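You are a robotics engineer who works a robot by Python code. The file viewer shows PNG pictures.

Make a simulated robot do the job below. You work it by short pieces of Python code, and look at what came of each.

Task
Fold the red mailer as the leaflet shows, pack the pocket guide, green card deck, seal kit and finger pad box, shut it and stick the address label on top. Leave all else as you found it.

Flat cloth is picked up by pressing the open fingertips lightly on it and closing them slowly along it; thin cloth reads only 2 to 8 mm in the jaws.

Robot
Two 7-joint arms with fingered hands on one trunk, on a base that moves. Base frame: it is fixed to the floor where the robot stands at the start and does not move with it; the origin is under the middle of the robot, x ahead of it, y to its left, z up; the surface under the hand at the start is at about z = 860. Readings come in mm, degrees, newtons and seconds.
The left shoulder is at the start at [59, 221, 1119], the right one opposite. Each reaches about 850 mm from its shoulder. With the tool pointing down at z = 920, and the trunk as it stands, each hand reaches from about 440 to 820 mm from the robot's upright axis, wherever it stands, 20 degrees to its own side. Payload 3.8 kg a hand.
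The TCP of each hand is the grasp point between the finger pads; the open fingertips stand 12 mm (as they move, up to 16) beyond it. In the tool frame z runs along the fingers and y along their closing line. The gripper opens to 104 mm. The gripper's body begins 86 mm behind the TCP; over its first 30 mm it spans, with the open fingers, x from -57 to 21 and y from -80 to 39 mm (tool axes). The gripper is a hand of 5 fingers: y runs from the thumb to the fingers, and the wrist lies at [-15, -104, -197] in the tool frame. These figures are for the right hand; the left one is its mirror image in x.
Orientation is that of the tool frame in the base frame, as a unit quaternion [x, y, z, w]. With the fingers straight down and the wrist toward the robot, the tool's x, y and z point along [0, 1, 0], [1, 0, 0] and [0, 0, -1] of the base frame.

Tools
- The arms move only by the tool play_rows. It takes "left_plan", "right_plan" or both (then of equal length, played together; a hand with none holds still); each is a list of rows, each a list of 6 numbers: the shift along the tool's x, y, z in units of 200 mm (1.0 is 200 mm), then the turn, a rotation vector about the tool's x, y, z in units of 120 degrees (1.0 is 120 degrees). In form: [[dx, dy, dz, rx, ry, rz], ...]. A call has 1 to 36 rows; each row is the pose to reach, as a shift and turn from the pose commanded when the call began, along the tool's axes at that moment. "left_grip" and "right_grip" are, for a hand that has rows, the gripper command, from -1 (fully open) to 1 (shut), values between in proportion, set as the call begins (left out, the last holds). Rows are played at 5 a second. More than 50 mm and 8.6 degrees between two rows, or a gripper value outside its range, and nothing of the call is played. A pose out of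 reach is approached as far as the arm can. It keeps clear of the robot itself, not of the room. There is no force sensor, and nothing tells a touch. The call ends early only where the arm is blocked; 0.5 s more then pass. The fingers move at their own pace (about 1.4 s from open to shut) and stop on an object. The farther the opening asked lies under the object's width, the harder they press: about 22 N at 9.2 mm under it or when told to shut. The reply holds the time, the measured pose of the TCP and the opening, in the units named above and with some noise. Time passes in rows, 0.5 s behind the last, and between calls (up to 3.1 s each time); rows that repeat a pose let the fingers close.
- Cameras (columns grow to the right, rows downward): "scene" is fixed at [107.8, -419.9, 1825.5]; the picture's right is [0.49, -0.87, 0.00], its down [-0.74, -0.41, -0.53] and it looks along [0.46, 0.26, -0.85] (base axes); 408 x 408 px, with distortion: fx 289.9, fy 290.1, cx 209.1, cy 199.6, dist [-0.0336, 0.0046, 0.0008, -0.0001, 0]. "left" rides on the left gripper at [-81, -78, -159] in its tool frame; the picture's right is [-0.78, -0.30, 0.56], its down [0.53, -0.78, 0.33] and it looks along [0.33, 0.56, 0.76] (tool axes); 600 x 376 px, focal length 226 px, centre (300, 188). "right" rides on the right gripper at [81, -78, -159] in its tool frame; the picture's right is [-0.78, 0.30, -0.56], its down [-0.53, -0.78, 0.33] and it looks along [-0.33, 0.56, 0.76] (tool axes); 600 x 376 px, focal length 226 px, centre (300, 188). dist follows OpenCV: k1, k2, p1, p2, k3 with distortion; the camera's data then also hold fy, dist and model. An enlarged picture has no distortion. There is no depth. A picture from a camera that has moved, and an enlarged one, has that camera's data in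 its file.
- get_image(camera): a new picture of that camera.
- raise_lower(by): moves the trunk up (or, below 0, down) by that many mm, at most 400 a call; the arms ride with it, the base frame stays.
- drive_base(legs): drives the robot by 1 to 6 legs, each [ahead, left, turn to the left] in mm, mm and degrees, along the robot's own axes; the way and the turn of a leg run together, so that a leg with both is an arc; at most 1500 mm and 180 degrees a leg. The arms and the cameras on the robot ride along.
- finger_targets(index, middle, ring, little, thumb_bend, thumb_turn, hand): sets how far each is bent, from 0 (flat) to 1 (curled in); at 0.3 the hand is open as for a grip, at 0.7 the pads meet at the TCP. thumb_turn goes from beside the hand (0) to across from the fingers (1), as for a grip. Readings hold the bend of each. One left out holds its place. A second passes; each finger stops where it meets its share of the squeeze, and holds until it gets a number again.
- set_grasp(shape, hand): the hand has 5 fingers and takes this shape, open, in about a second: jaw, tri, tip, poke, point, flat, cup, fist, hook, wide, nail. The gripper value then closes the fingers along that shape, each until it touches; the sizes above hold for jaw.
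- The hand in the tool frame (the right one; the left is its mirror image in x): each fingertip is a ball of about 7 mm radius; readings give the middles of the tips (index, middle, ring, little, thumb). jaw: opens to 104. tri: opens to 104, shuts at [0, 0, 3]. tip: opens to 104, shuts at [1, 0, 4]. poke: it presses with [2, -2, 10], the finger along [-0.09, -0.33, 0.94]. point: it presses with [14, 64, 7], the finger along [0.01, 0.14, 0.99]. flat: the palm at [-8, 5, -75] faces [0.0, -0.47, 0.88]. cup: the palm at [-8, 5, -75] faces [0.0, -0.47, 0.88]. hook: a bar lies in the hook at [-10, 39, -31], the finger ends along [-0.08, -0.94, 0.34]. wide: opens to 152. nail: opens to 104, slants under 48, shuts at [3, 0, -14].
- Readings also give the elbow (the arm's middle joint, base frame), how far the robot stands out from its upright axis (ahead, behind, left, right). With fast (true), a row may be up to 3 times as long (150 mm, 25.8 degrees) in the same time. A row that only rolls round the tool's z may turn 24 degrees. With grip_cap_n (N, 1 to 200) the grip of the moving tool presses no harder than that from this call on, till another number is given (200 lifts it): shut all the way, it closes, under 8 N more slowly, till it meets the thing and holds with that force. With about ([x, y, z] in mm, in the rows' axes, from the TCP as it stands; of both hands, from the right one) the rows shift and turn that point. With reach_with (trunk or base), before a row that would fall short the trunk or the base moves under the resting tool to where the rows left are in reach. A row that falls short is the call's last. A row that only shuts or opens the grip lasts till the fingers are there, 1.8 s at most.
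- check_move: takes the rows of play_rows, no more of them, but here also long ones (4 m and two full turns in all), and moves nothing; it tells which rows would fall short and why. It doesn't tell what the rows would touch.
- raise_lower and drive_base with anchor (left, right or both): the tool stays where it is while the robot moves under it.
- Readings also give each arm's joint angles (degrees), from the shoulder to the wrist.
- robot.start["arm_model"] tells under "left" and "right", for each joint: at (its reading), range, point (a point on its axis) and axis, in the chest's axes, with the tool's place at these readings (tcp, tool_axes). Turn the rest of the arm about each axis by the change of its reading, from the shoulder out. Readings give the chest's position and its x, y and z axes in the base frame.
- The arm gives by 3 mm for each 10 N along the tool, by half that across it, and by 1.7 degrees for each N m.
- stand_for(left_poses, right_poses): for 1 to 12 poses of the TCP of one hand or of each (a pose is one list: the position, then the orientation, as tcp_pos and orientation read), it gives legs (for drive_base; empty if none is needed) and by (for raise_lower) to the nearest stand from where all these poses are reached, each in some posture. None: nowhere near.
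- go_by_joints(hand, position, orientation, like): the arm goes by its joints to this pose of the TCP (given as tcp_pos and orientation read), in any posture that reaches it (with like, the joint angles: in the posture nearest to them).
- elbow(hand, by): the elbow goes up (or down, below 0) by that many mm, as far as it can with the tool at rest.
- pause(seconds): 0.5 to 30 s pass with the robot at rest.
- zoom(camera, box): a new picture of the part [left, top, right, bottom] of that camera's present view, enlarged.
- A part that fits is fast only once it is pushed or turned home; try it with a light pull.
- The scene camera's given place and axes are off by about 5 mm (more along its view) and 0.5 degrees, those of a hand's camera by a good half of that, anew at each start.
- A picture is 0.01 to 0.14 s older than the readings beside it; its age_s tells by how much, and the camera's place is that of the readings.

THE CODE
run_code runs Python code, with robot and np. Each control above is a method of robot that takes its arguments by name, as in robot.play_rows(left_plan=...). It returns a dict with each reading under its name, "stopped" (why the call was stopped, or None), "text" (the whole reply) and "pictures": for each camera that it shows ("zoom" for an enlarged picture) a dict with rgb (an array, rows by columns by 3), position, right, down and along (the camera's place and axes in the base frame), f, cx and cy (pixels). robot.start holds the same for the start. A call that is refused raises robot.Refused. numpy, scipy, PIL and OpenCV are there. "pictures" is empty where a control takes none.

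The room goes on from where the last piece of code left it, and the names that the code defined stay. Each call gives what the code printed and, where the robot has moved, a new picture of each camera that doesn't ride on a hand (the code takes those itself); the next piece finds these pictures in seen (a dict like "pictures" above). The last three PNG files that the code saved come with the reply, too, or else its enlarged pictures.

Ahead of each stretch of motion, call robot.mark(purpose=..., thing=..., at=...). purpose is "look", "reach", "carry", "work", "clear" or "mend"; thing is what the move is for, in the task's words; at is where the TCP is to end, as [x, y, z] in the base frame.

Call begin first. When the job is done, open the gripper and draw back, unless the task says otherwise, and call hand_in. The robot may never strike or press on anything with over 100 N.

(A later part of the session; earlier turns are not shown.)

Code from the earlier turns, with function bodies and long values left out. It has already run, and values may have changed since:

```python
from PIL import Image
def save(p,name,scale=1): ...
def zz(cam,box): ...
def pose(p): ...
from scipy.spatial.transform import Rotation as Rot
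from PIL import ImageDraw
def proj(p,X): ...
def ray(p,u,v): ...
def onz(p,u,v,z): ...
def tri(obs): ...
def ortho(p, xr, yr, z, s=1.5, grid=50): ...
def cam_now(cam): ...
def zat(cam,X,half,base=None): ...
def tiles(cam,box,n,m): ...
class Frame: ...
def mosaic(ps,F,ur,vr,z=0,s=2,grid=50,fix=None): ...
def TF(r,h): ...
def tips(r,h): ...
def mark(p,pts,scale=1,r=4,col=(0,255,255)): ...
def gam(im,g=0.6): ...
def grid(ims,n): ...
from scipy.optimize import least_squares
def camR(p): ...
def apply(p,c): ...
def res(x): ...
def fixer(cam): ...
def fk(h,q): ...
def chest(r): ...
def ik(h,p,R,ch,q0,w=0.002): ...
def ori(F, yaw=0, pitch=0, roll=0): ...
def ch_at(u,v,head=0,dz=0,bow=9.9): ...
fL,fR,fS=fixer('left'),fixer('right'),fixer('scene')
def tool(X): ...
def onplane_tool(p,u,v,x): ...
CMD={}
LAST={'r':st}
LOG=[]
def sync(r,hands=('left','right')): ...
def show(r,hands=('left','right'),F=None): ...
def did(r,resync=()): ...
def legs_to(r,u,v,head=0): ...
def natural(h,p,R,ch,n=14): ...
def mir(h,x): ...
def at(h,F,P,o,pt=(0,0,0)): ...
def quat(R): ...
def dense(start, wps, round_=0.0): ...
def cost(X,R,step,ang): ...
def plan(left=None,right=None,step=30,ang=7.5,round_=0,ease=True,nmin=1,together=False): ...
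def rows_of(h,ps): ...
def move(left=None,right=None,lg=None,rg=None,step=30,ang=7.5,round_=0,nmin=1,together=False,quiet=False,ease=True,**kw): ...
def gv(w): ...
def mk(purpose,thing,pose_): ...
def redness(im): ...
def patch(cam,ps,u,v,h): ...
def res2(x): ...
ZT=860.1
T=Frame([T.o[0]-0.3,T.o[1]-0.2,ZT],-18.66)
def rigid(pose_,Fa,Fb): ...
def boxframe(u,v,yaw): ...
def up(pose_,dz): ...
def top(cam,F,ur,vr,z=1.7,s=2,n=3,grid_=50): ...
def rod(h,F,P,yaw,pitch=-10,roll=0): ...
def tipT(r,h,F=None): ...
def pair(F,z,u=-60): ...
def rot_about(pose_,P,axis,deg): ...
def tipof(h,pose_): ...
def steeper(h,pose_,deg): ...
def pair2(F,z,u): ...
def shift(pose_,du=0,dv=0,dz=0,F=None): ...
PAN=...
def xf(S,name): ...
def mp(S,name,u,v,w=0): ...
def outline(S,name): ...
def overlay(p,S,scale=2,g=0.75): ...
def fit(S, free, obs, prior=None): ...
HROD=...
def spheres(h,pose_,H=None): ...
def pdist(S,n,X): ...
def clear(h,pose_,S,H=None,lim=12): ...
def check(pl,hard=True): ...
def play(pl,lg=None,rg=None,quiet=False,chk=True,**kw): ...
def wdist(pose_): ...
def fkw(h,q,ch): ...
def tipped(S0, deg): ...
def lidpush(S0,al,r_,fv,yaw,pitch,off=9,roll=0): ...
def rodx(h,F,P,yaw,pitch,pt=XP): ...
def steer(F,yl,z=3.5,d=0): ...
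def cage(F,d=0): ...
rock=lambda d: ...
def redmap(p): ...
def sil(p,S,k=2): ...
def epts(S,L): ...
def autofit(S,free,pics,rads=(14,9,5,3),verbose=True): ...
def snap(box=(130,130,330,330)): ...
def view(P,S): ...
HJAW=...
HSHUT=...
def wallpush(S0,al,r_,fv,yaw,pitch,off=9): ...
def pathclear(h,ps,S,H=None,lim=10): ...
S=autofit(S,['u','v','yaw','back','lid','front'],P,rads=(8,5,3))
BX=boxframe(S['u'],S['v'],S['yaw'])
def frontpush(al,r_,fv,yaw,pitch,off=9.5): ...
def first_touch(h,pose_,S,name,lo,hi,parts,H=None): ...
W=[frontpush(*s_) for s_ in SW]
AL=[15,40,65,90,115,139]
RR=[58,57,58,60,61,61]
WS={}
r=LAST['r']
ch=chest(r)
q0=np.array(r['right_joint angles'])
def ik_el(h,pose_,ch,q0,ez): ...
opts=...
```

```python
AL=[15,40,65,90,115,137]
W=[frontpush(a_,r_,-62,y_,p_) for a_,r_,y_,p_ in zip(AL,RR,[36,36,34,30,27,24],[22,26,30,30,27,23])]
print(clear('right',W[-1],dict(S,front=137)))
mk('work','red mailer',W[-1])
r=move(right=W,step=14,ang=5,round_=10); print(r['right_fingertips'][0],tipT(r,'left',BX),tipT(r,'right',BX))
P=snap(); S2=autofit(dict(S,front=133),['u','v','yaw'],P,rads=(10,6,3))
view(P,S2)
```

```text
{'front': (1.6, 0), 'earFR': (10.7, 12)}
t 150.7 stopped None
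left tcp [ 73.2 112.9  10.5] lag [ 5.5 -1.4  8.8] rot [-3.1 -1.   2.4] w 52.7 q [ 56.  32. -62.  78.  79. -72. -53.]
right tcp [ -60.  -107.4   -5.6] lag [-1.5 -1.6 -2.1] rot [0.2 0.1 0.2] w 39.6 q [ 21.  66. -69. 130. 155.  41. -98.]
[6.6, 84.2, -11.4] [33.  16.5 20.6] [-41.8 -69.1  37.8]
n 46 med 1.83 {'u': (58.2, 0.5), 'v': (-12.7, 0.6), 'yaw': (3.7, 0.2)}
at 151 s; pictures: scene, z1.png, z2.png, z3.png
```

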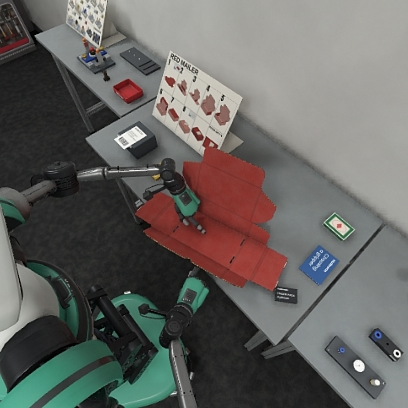

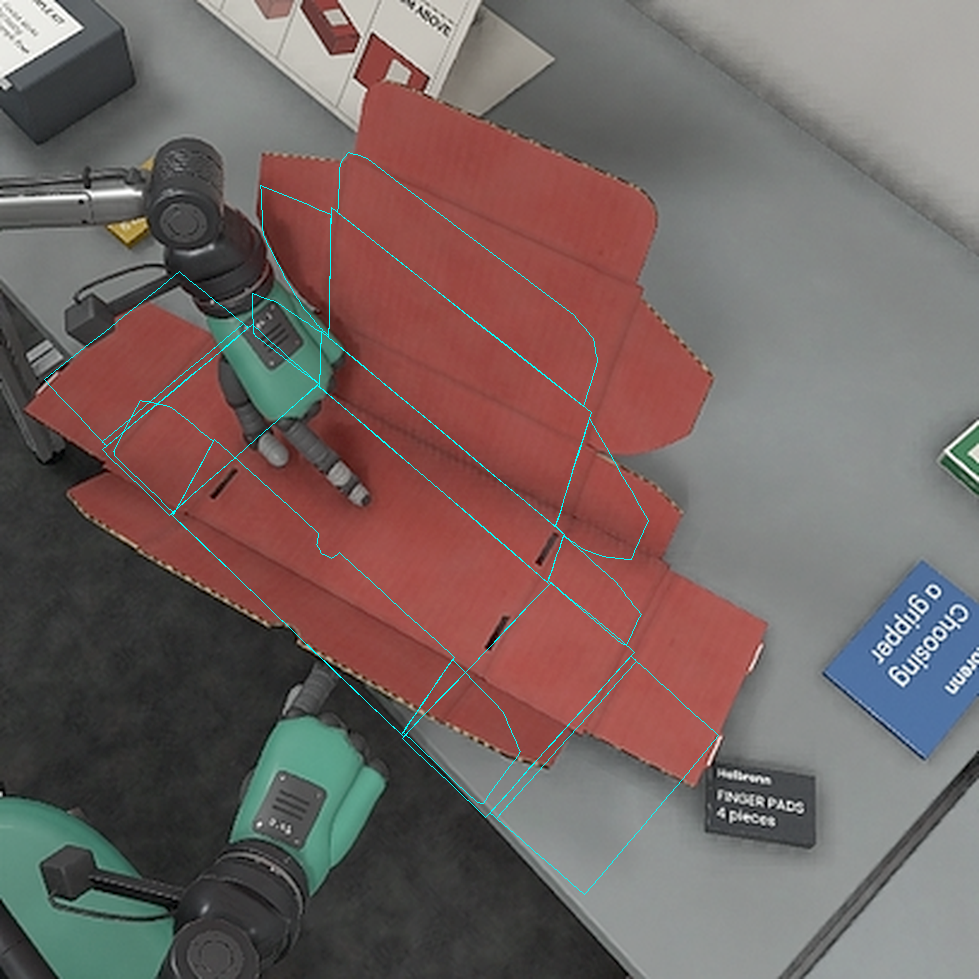

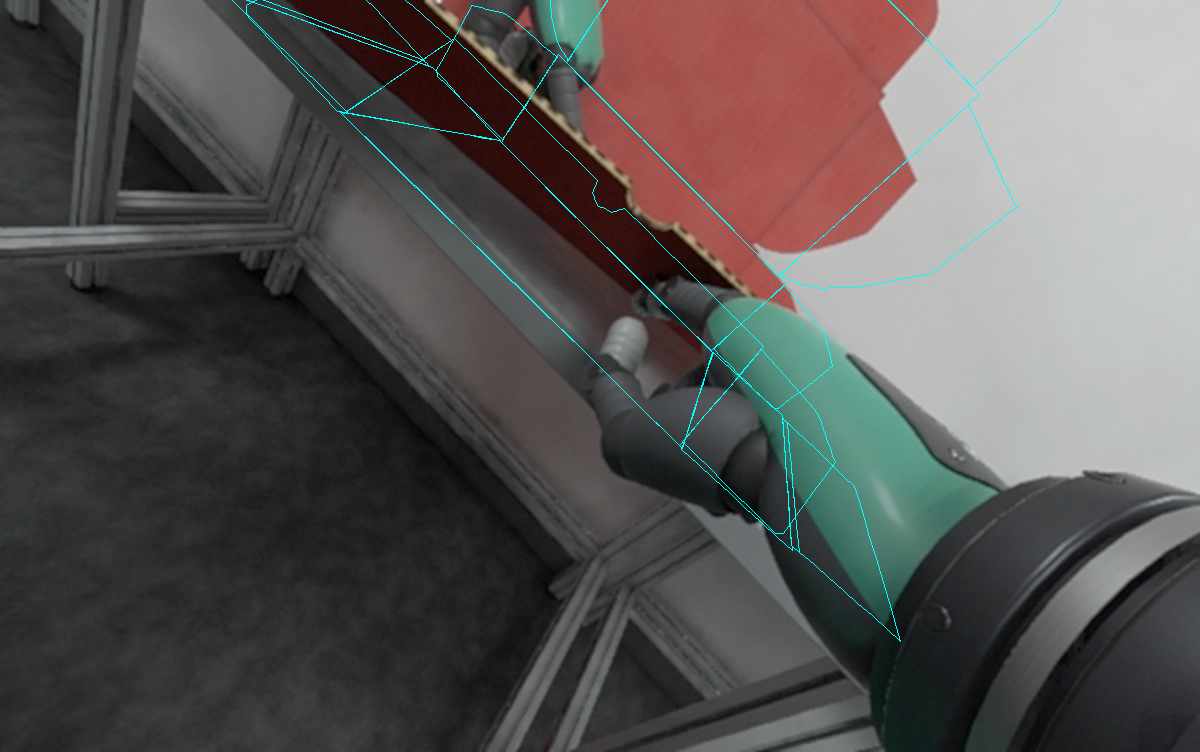

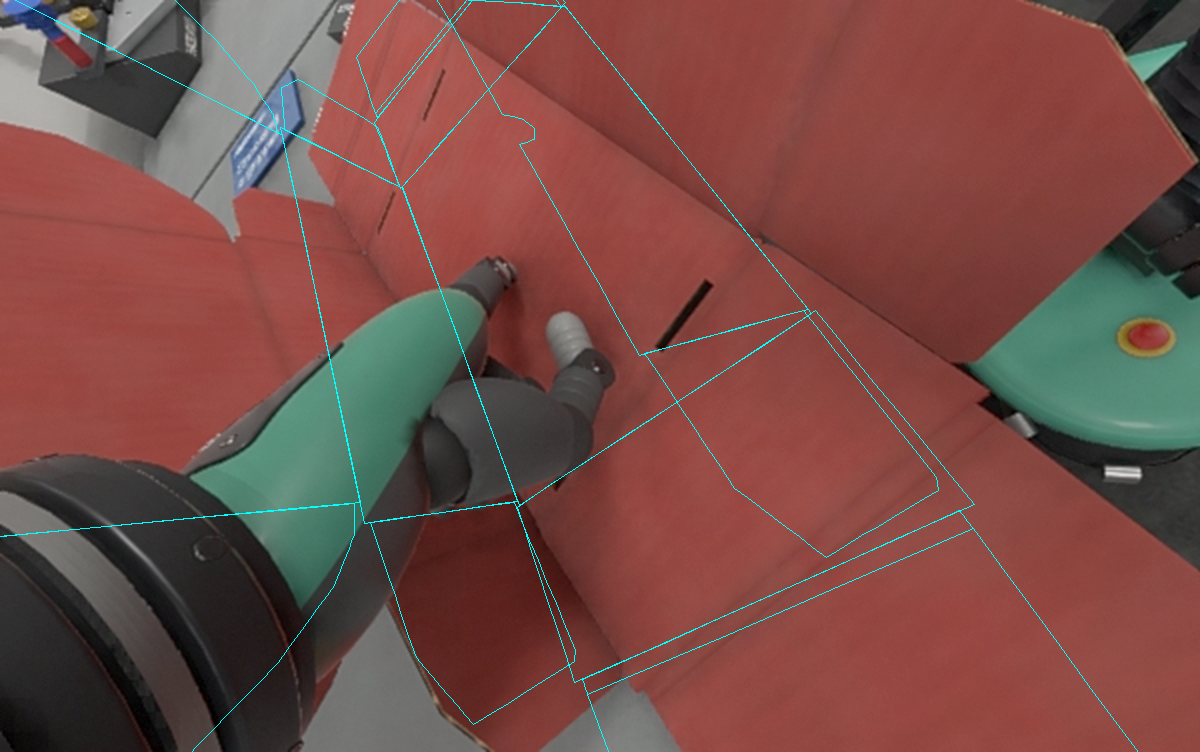

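```python
ps,pr,pl_=P; k=2.4
ob=[(ps,'base',-40.6,114.3,224/k,484/k),(ps,'base',40.6,-114.3,547/k,549/k),(ps,'base',-40.6,-114.3,497/k,633/k),(ps,'innerR',71,-275.7,767/k,624/k),(ps,'innerR',-71,-275.7,695/k,785/k),(ps,'innerL',71,275.7,136/k,303/k),(ps,'innerL',-71,275.7,25/k,410/k),
 (ps,'flapL',272,175.8,262/k,154/k),(ps,'flapR',272,-175.8,713/k,377/k),(ps,'lid',302,-110.3,641/k,288/k),(ps,'earFL',-132,189.7,68/k,494/k),(ps,'earFR',-132,-189.7,549/k,765/k),(ps,'front',-140.5,0,288/k,624/k),(ps,'earBR',134,-189.7,683/k,512/k),
 (pl_,'base',-40.6,114.3,685/2,315/2),(pl_,'base',-40.6,-114.3,434/2,95/2),(pl_,'base',40.6,-114.3,386/2,212/2),(pl_,'earFL',-132,189.7,1197/2,160/2),(pl_,'earFL',-145.5,165,1103/2,30/2),(pr,'flapR',272,-175.8,915/2,180/2),(pr,'lid',302,-110.3,880/2,103/2)]
S2=fit(dict(S,u=80,yaw=18,front=45,tilt=-8,z=10,roll=0),['u','v','z','yaw','tilt','roll','front','back','lid','sideL','sideR'],ob)
print(r['left_fingertips'],r['left_bend'],r['right_fingertips'],r['right_bend'])
print(clear('right',TF(r,'right'),S2),clear('left',TF(r,'left'),S2))
R_,t_=xf(S2,'front'); print('tip in front wall',(tips(r,'right')[0]-t_)@R_); R_,t_=xf(S2,'base'); print('left tip in base',(tips(r,'left')[0]-t_)@R_)
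view(P,S2); gam(mark(fR(zat('right',tips(r,'right')[0],45)),tips(r,'right')[:1],2,7),0.5).save('z3.png')
```

```text
fit rms 1.33 {'u': 84.4, 'v': -12.0, 'z': 14.4, 'yaw': 17.3, 'tilt': -12.6, 'roll': -0.2, 'front': 30.2, 'back': 82.6, 'lid': 2.2, 'sideL': 1.1, 'sideR': 1.4}
[[4.0, 97.9, -29.1], [9.8, -7.3, -57.1], [23.7, -9.6, -61.7], [35.5, -9.4, -68.0], [-21.4, 35.4, -34.3]] [0.0, 1.0, 1.0, 1.0, 1.0, 0.84] [[6.6, 84.2, -11.4], [-9.5, -7.7, -56.6], [-24.1, -9.4, -62.7], [-36.4, -9.8, -66.8], [21.2, 36.5, -35.0]] [0.11, 1.0, 1.0, 1.0, 1.0, 0.83]
{'front': (-7.7, 0)} {'base': (-4.9, 1), 'sideL': (11.1, 16), 'table': (4.7, 0)}
tip in front wall [-94.89 -32.88  -9.29]
left tip in base [ 3.03 23.33  5.9 ]
at 151 s; pictures: z1.png, z2.png, z3.png
```

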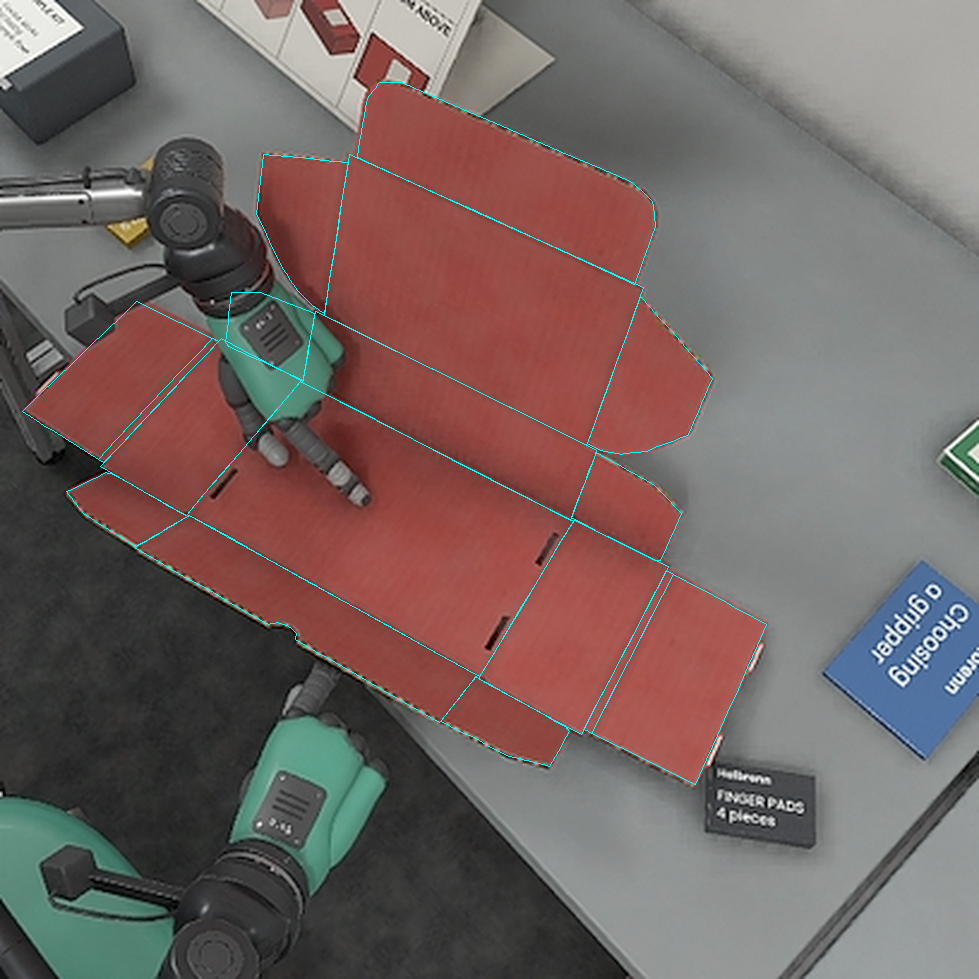

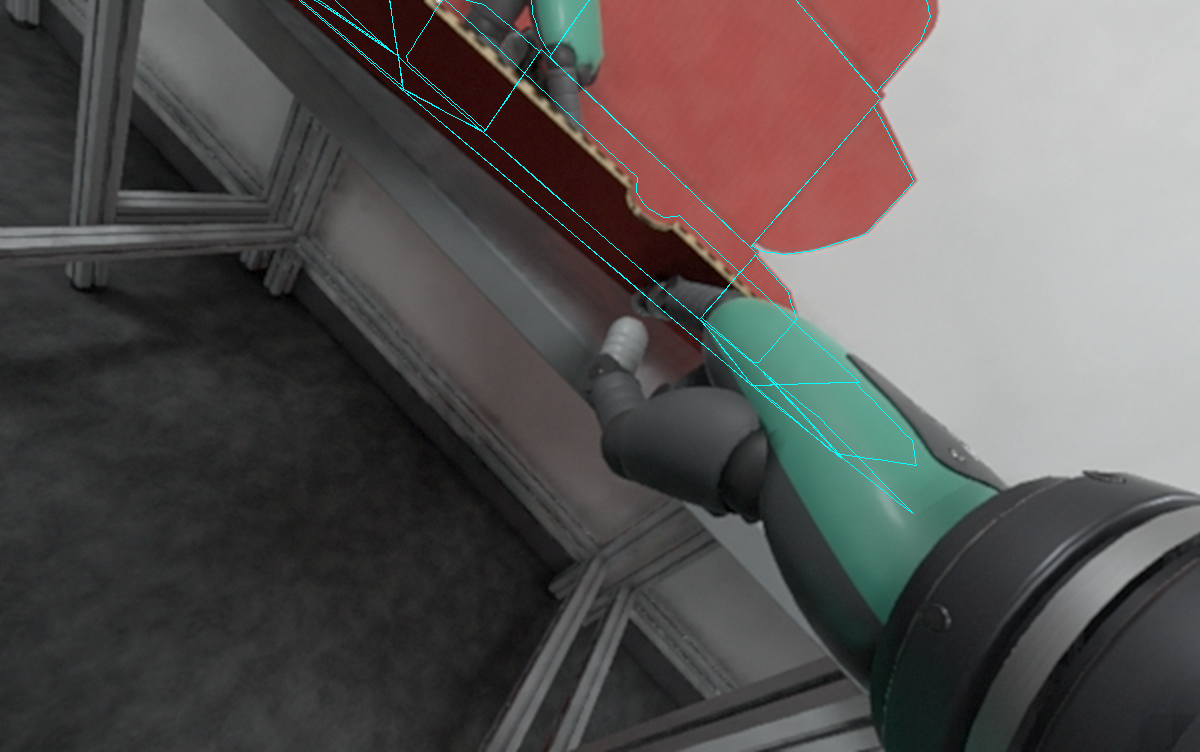

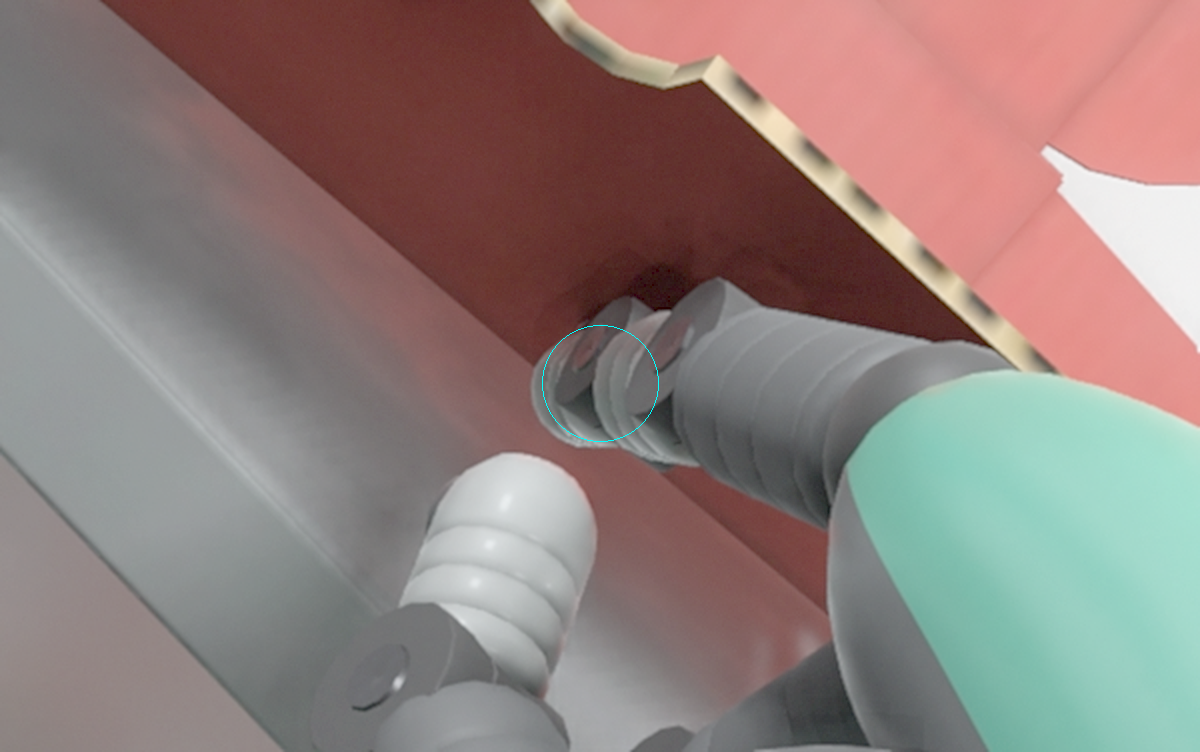

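```python
def markH(p,h,pose_,scale,H=None):
    im=gam(Image.fromarray(p['rgb'].astype(np.uint8)).resize((int(p['rgb'].shape[1]*scale),int(p['rgb'].shape[0]*scale)),Image.LANCZOS),0.7); dr=ImageDraw.Draw(im)
    X,rad=spheres(h,pose_,H)
    for x,q in zip(X,rad):
        u,v=proj(p,x)*scale; rr=q*p['f']/((x-p['position'])@p['along'])*scale; dr.ellipse([u-rr,v-rr,u+rr,v+rr],outline=(0,255,255))
    return im
markH(fS(zat('scene',TF(r,'right')[0]+[-60,-30,50],45)),'right',TF(r,'right'),2.4).save('z1.png')
markH(fS(zat('scene',TF(r,'left')[0]+[0,20,60],45)),'left',TF(r,'left'),2.4).save('z2.png')
for x in LOG[-4:]: print(x['t'],x['left_joint angles'],x['right_joint angles'],x['chest position'])
```

```text
143.6 [57.4, 34.1, -62.8, 85.1, 76.8, -75.5, -44.5] [38.1, 92.0, -64.0, 109.8, 132.1, -37.9, -77.1] [-16.9, -16.7, 1248.7]
144.5 [57.4, 34.1, -62.8, 85.1, 76.8, -75.5, -44.5] [38.1, 92.1, -64.0, 109.8, 132.1, -37.9, -77.2] [-16.8, -16.4, 1248.9]
148.1 [56.5, 31.3, -62.3, 77.6, 79.4, -74.1, -54.7] [8.9, 68.4, -73.5, 125.9, 131.4, 33.3, -86.6] [-17.0, -15.6, 1247.8]
150.7 [56.2, 31.8, -61.8, 78.1, 78.7, -72.5, -52.6] [20.8, 65.8, -69.4, 130.1, 154.8, 41.4, -98.5] [-17.0, -16.5, 1247.6]
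at 151 s; pictures: z1.png, z2.png
```

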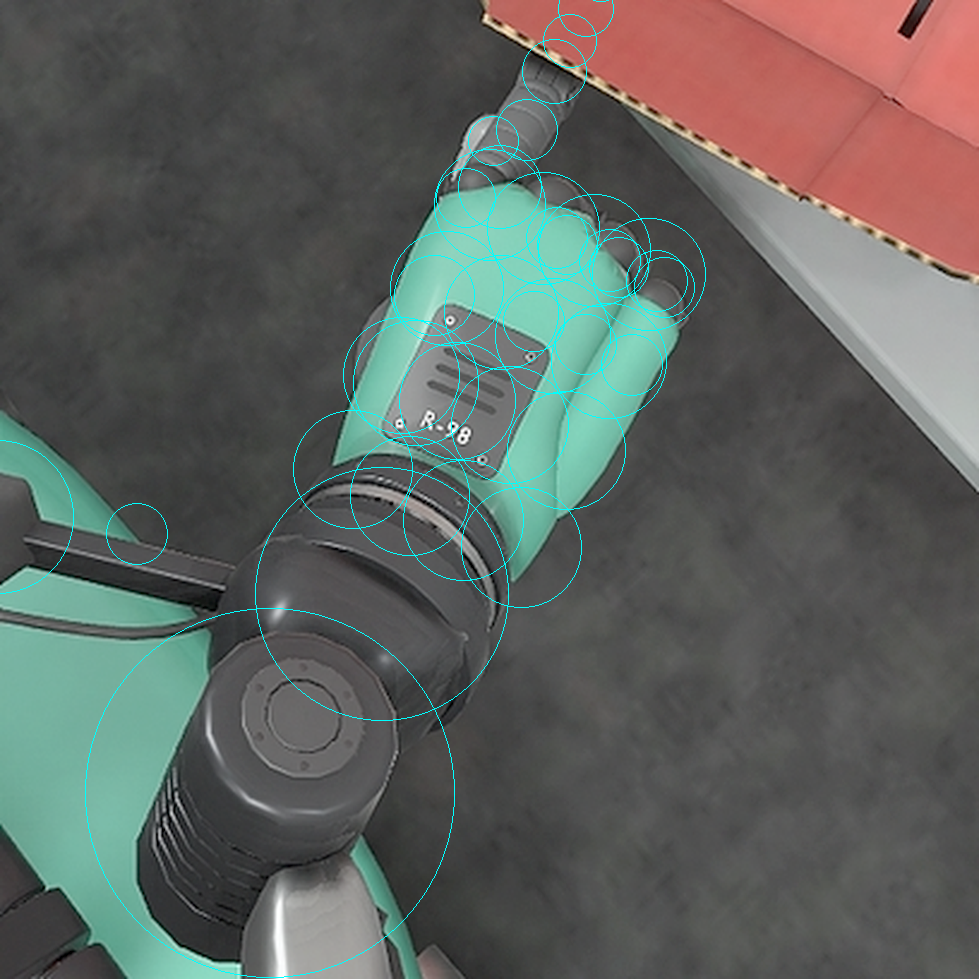

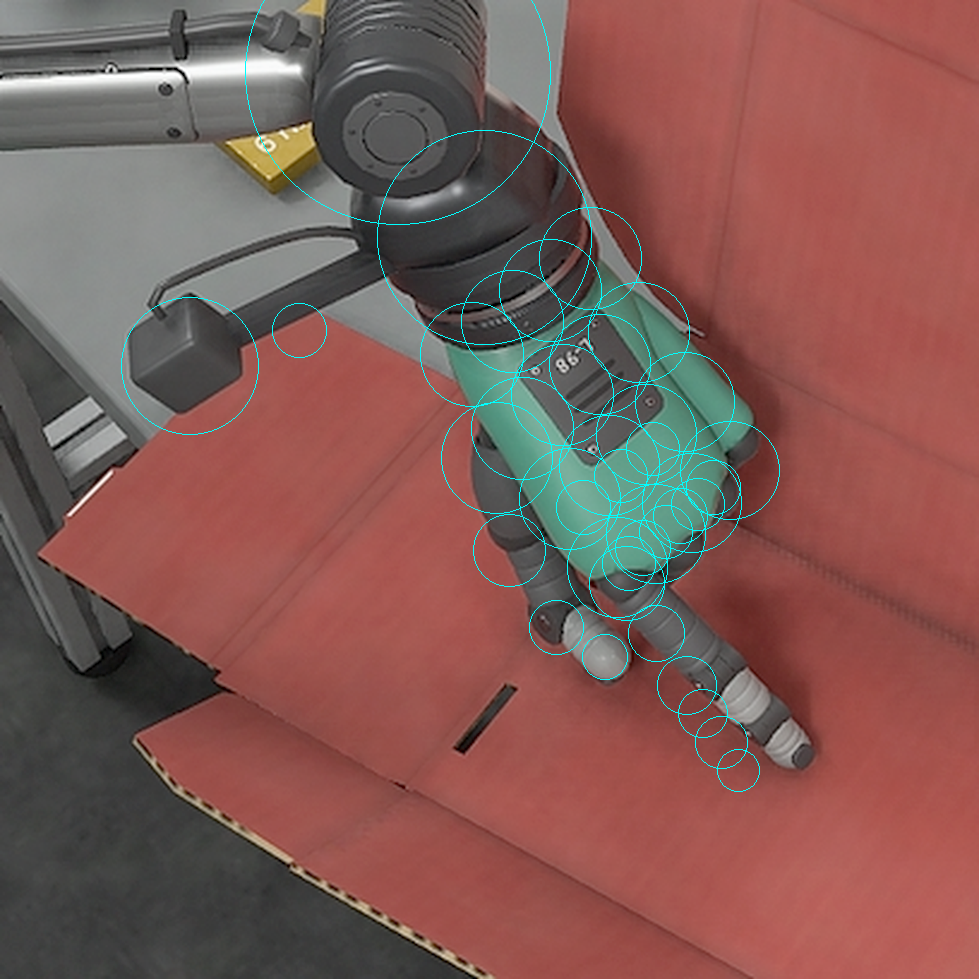

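```python
w=shift(CMD['right'],-58,-22,-14)
mk('mend','red mailer',w)
r=move(right=[w],step=12); print(r['left_fingertips'][0],r['right_fingertips'][0],tipT(r,'left'),tipT(r,'right'))
P=snap(); S=autofit(dict(S2,tilt=0,roll=0,z=0,front=18,u=80),['u','v','yaw','back','lid','front'],P,rads=(20,14,10,6,3))
view(P,S)
```

```text
t 152.5 stopped None
left tcp [ 67.6 111.4   5.1] lag [-0.1 -2.9  3.4] rot [-1.9 -0.2  0.8] w 48.9 q [ 56.  31. -63.  78.  78. -74. -53.]
right tcp [-116.5 -129.6  -17.8] lag [ 0.1 -1.8 -0.3] rot [-0.   0.1  0.2] w 42.5 q [ 12.  73. -71. 135. 140.  42. -88.]
[-5.7, 96.6, -25.8] [9.5, 89.2, -16.9] [63.5 11.5 10. ] [-51.4 -90.   32.4]
n 277 med 0.89 {'u': (67.3, 0.3), 'v': (-12.3, 0.2), 'yaw': (15.4, 0.1), 'back': (80.8, 0.5), 'lid': (-0.7, 0.7), 'front': (31.1, 0.4)}
at 153 s; pictures: scene, z1.png, z2.png, z3.png
```

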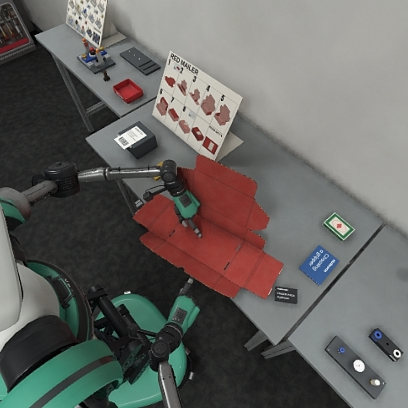

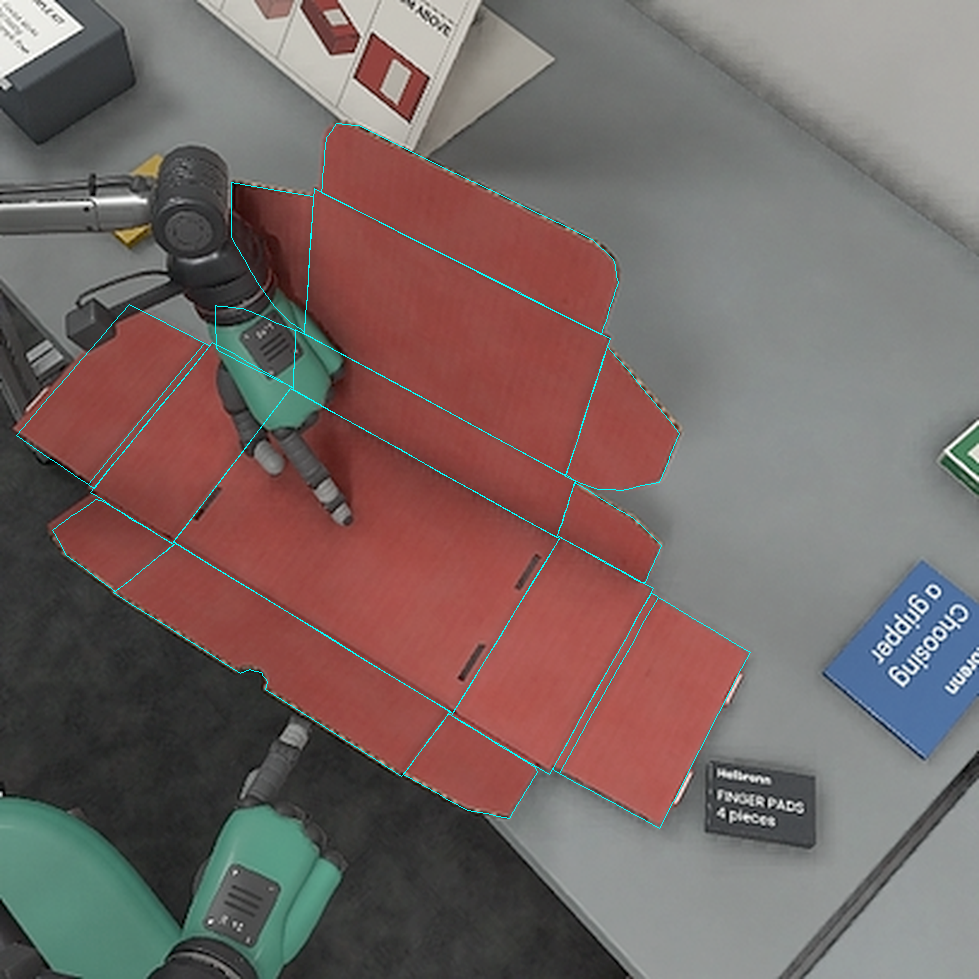

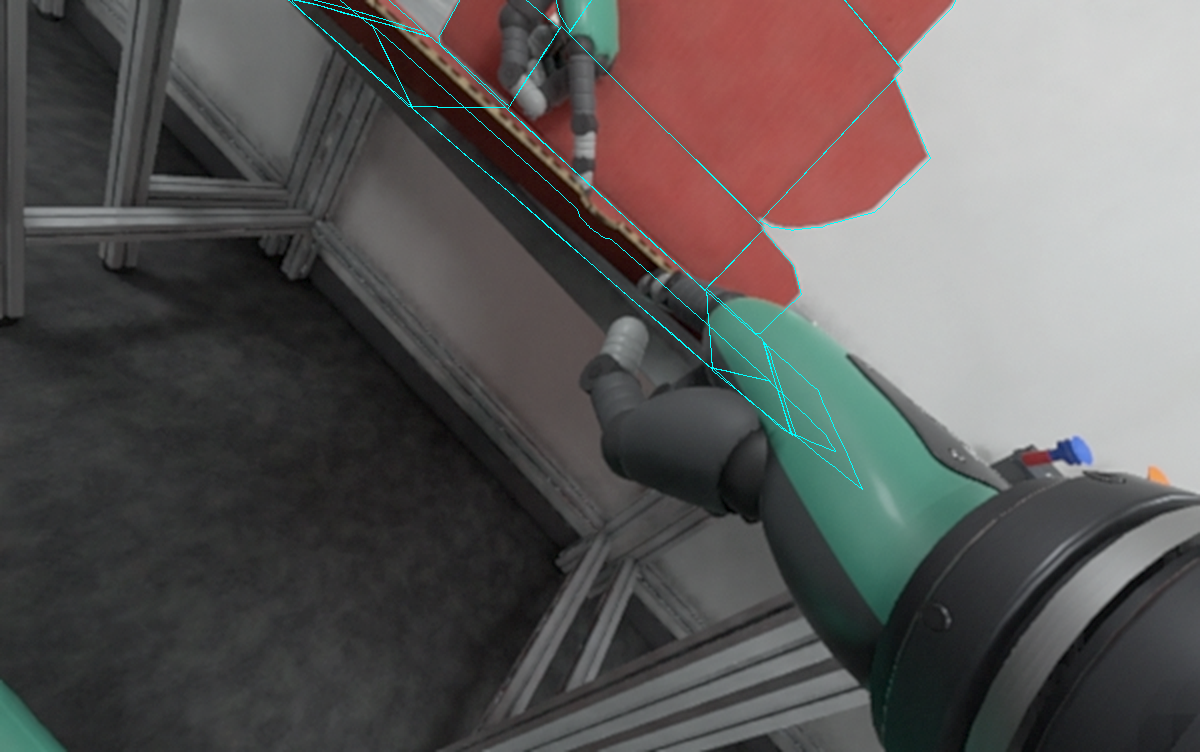

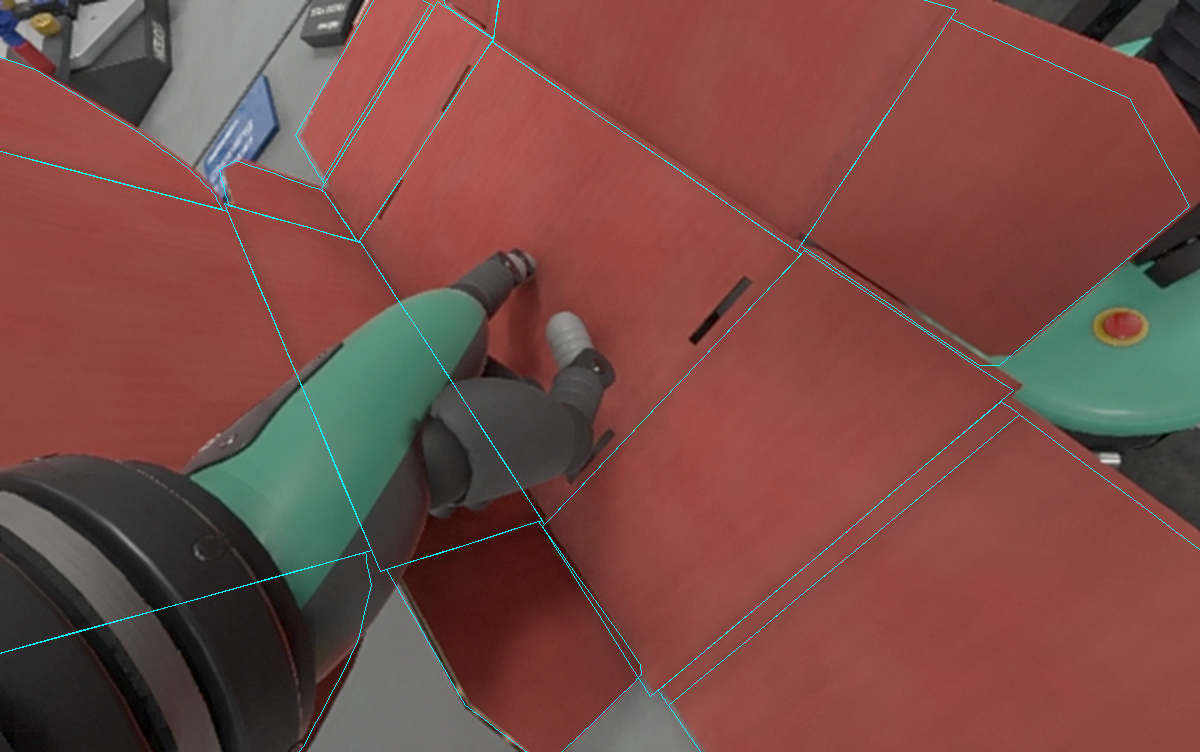

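```python
b1=rod('right',T,[-75,-115,38],45,20); b2=rod('right',T,[-55,-185,75],80,16); b3=rod('right',T,[-10,-175,120],88,-4)
pl=plan(right=[b1,b2,b3],step=30,round_=20); print(pathclear('right',pl['right'],dict(S,front=22),lim=15))
ok=check(pl,hard=False)
if ok:
    mk('clear','red mailer',b3); r=play(pl)
    P=snap(); S=autofit(dict(S,front=18),['u','v','yaw','back','lid','front'],P,rads=(20,14,10,6,3)); view(P,S)
```

```text
{'front': (1.0, 0, 1)}
t 156.9 stopped None
left tcp [ 68.6 111.5   5.1] lag [ 0.9 -2.8  3.4] rot [-1.4 -0.3  0.4] w 47.4 q [ 56.  31. -63.  77.  78. -74. -54.]
right tcp [  -0.8 -268.   106.8] lag [ 1.4 -0.1 -0.6] rot [-0.1 -0.   0.1] w 45.7 q [ 35.  61. -30.  99.  96. -84. -64.]
n 364 med 0.86 {'u': (62.3, 0.2), 'v': (-12.4, 0.2), 'yaw': (15.0, 0.1), 'back': (80.2, 0.6), 'lid': (1.2, 0.8), 'front': (14.8, 0.5)}
at 157 s; pictures: scene, z1.png, z2.png, z3.png
```

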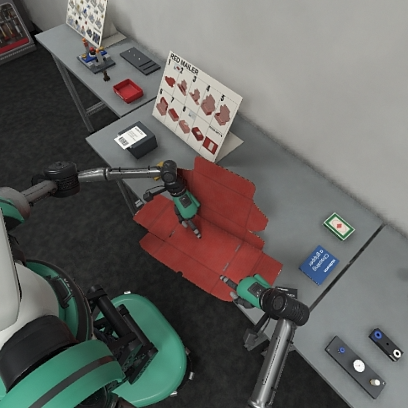

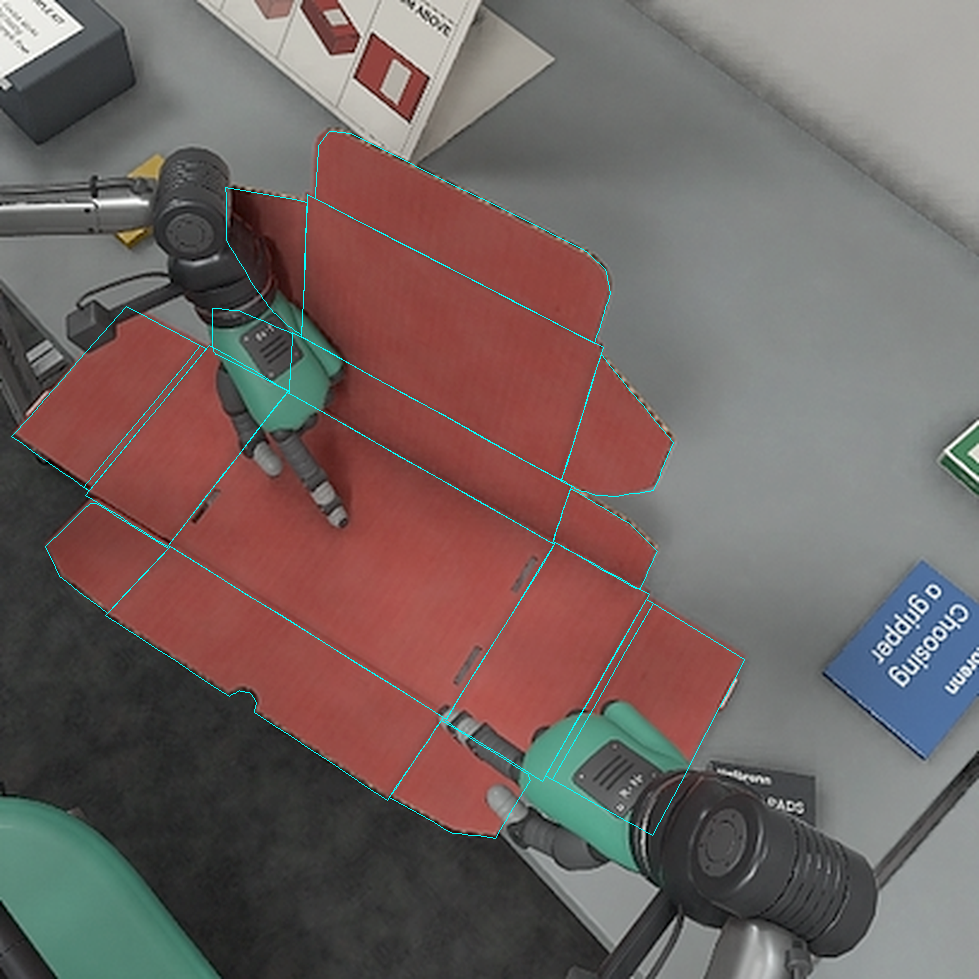

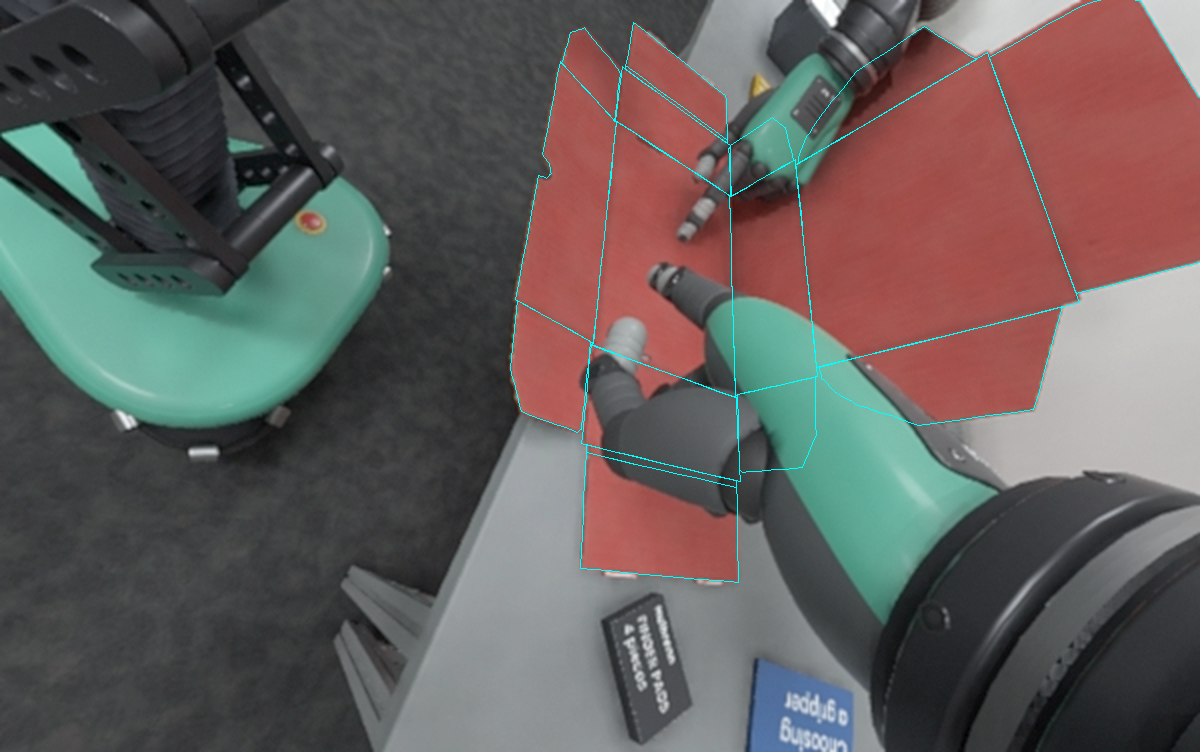

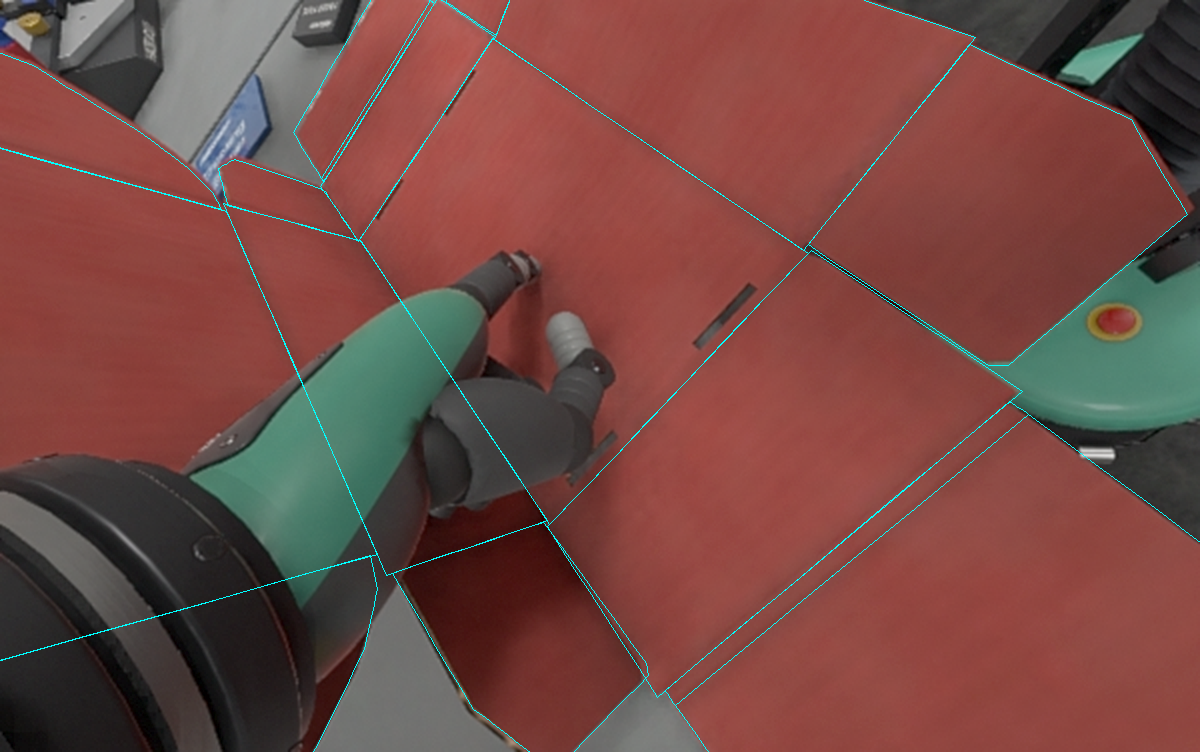

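```python
S['back']=84; BX=boxframe(S['u'],S['v'],S['yaw'])
def frontpushL(al,r_,fv,yaw,pitch,off=9.5):
    R_,t_=xf(dict(S,front=al),'front'); P_=R_@np.array([-77-r_,fv,-off])+t_
    return rod('left',BX,BX.l(P_),yaw,pitch)
HR=at('right',BX,[6,-45,8.5],(90,0)); HJ=HJAW.copy(); HJ[:15,1]+=4; HJ[17:19,1]-=4
print(clear('right',HR,dict(S,front=137),HJ,lim=15))
a1=rod('left',BX,[-15,45,45],88,-14); a2=rod('left',BX,[-110,70,75],60,-8); a3=rod('left',BX,[-170,35,30],45,0); a4=rod('left',BX,[-160,26,-6],45,2); a5=rod('left',BX,[-138,12,-6],45,2)
AL=[25,45,68,92,116,139]
W=[frontpushL(a_,r_,10,y_,p_) for a_,r_,y_,p_ in zip(AL,[61,62,63,64,64,64],[45,45,45,45,45,45],[2,0,-4,-8,-13,-18])]
print([first_touch('left',w,S,'front',-20,150,('front','earFL')) for w in W])
pl=plan(left=[a1,a2,a3,a4,a5],right=[at('right',BX,[-5,-110,110],(85,-2)),up(HR,45)],step=28,round_=15)
print(pathclear('left',pl['left'],S,lim=12),pathclear('right',pl['right'],S,HJ,lim=12))
def handgap(pl_,pr_,HL_=None,HR_=None):
    A,ra=spheres('left',pl_,HL_); Bq,rb=spheres('right',pr_,HR_); return (np.linalg.norm(A[:,None]-Bq[None],axis=2)-ra[:,None]-rb[None]).min().round()
print([handgap(a,b,None,HJ) for a,b in zip(pl['left'],pl['right'])],[handgap(w,HR,None,HJ) for w in W])
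print(check(pl,hard=False),check(plan(left=[a1,a2,a3,a4,a5]+W,right=[at('right',BX,[-5,-110,110],(85,-2)),up(HR,45),HR,HR,HR,HR,HR,HR,HR,HR,HR],step=20,together=True),hard=False))
```

```text
{'base': (-4.6, 17), 'table': (-2.5, 17)}
[(np.float64(28.0), {'front': (-0.9, 2)}), (np.float64(45.0), {'front': (-1.0, 1)}), (np.float64(66.0), {'front': (-0.6, 0)}), (np.float64(90.0), {'front': (-0.6, 0)}), (np.float64(114.0), {'front': (-0.6, 0)}), (np.float64(137.0), {'front': (-0.6, 0)})]
{'base': (0.3, 0, 0), 'back': (3.6, 14, 0), 'lid': (4.7, 33, 0), 'earBL': (3.7, 14, 0), 'flapL': (2.0, 34, 0), 'table': (2.3, 0, 0), 'front': (-5.8, 13, 14), 'earFL': (8.6, 13, 14)} {}
[np.float64(240.0), np.float64(219.0), np.float64(201.0), np.float64(184.0), np.float64(169.0), np.float64(161.0), np.float64(158.0), np.float64(161.0), np.float64(163.0), np.float64(165.0), np.float64(167.0), np.float64(169.0), np.float64(165.0), np.float64(147.0), np.float64(136.0)] [np.float64(121.0), np.float64(111.0), np.float64(92.0), np.float64(66.0), np.float64(43.0), np.float64(20.0)]
True True
at 157 s; pictures: scene
```

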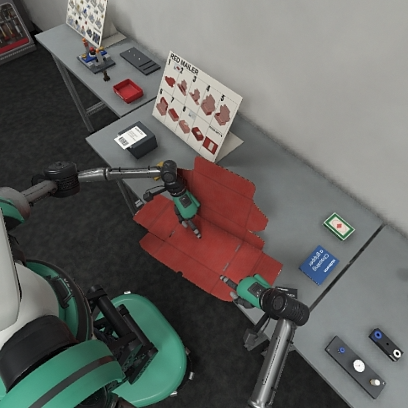

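```python
import inspect
print(S); print(PAN)
P=snap((100,100,360,360)); view(P,S)
print(HROD); print(HJAW.shape,HJ.shape,HSHUT.shape)
for nm in ['a1','a2','a3','a4','a5']:
    p_=globals()[nm]; print(nm,BX.l(tipof('left',p_)).round() if 'tipof' in globals() else '')
```

```text
{'u': 62.3, 'v': -12.4, 'yaw': 15.0, 'back': 84, 'lid': 1.2, 'tuck': -1.2, 'flapR': 14.5, 'flapL': 2.5, 'earBR': 0.0, 'earBL': 3.4, 'front': 14.8, 'sideR': 1.4, 'sideL': 1.1, 'tilt': 0, 'z': 0, 'roll': 0}
{'base': (None, None, None, [(-77, -120.3), (77, -120.3), (77, 120.3), (-77, 120.3)]), 'front': ('base', (-77, 0), (0, 1, 0), [(-77, -118.2), (-151, -118.2), (-151, -10.5), (-143.6, -7.4), (-140.5, 0), (-143.6, 7.4), (-151, 10.5), (-151, 118.2), (-77, 118.2)]), 'back': ('base', (77, 0), (0, -1, 0), [(77, -118.2), (152, -118.2), (152, 118.2), (77, 118.2)]), 'lid': ('back', (152, 0), (0, -1, 0), [(152, -110.3), (302, -110.3), (302, 110.3), (152, 110.3)]), 'tuck': ('lid', (302, 0), (0, -1, 0), [(302, -104.3), (349, -104.3), (365, -97.5), (371.5, -82), (371.5, 82), (365, 97.5), (349, 104.3), (302, 104.3)]), 'earFL': ('front', (0, 118.2), (1, 0, 0), [(-79.5, 118.2), (-79.5, 186.5), (-82.5, 189.7), (-132, 189.7), (-145.5, 165), (-149, 118.2)]), 'earBL': ('back', (0, 118.2), (1, 0, 0), [(79.5, 118.2), (79.5, 186.5), (82.5, 189.7), (134, 189.7), (146.5, 165), (150, 118.2)]), 'flapL': ('lid', (0, 110.3), (1, 0, 0), [(154, 110.3), (156.5, 122), (166, 137), (183, 153), (218, 175.8), (272, 175.8), (295, 110.3)]), 'sideL': ('base', (0, 120.3), (1, 0, 0), [(-78.5, 120.3), (-78.5, 197), (78.5, 197), (78.5, 120.3)]), 'spineL': ('sideL', (0, 197), (1, 0, 0), [(-74.3, 197), (-74.2, 202.5), (74.2, 202.5), (74.3, 197)]), 'innerL': ('spineL', (0, 202.5), (1, 0, 0), [(-74.2, 202.5), (-71, 275.7), (71, 275.7), (74.2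, 202.5)]), 'earFR': ('front', (0, -118.2), (-1, 0, 0), [(-79.5, -118.2), (-79.5, -186.5), (-82.5, -189.7), (-132, -189.7), (-145.5, -165), (-149, -118.2)]), 'earBR': ('back', (0, -118.2), (-1, 0, 0), [(79.5, -118.2), (79.5, -186.5), (82.5, -189.7), (134, -189.7), (146.5, -165), (150, -118.2)]), 'flapR': ('lid', (0, -110.3), (-1, 0, 0), [(154, -110.3), (156.5, -122), (166, -137), (183, -153), (218, -175.8), (272, -175.8), (295, -110.3)]), 'sideR': ('base', (0, -120.3), (-1, 0, 0), [(-78.5, -120.3), (-78.5, -197), (78.5, -197), (78.5, -120.3)]), 'spineR': ('sideR', (0, -197), (-1, 0, 0), [(-74.3, -197), (-74.2, -202.5), (74.2, -202.5), (74.3, -197)]), 'innerR': ('spineR', (0, -202.5), (-1, 0, 0), [(-74.2, -202.5), (-71, -275.7), (71, -275.7), (74.2, -202.5)])}
[[  11.    91.5  -19.     7. ]
 [  10.6   82.   -27.     8.5]
 [  10.3   72.   -35.     8. ]
 [  10.    63.   -43.     9.5]
 [   9.    46.   -57.     9. ]
 [   8.    30.   -70.    12. ]
 [ -10.    15.   -25.     9. ]
 [ -10.    20.   -50.     9. ]
 [ -10.    -8.   -33.     9. ]
 [ -27.    15.   -25.     9. ]
 [ -27.    20.   -50.     9. ]
 [ -27.    -8.   -33.     9. ]
 [ -42.    15.   -25.     9. ]
 [ -42.    20.   -50.     9. ]
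 [ -42.    -8.   -33.     9. ]
 [  21.    36.   -35.     7.5]
 [  24.    16.   -27.     9. ]
 [  20.   -12.   -38.    12. ]
 [  10.   -30.   -70.    18. ]
 [   8.    25.   -75.    16. ]
 [   8.     1.9  -91.5   16. ]
 [   8.   -21.2 -108.    16. ]
 [   8.   -45.  -125.    16. ]
 [  -9.    25.   -75.    16. ]
 [  -9.     1.9  -91.5   16. ]
 [  -9.   -21.2 -108.    16. ]
 [  -9.   -45.  -125.    16. ]
 [ -25.    25.   -75.    16. ]
 [ -25.     1.9  -91.5   16. ]
 [ -25.   -21.2 -108.    16. ]
 [ -25.   -45.  -125.    16. ]
 [ -42.    25.   -75.    16. ]
 [ -42.     1.9  -91.5   16. ]
 [ -42.   -21.2 -108.    16. ]
 [ -42.   -45.  -125.    16. ]
 [ -15.   -65.  -146.    33. ]
 [ -15.  -104.  -197.    45. ]
 [  84.   -83.  -166.    20. ]
 [  50.   -75.  -155.     8. ]]
(41, 4) (41, 4) (41, 4)
a1 [-15.  45.  45.]
a2 [-110.   70.   75.]
a3 [-170.   35.   30.]
a4 [-160.   26.   -6.]
a5 [-138.   12.   -6.]
at 157 s; pictures: z1.png, z2.png, z3.png
```

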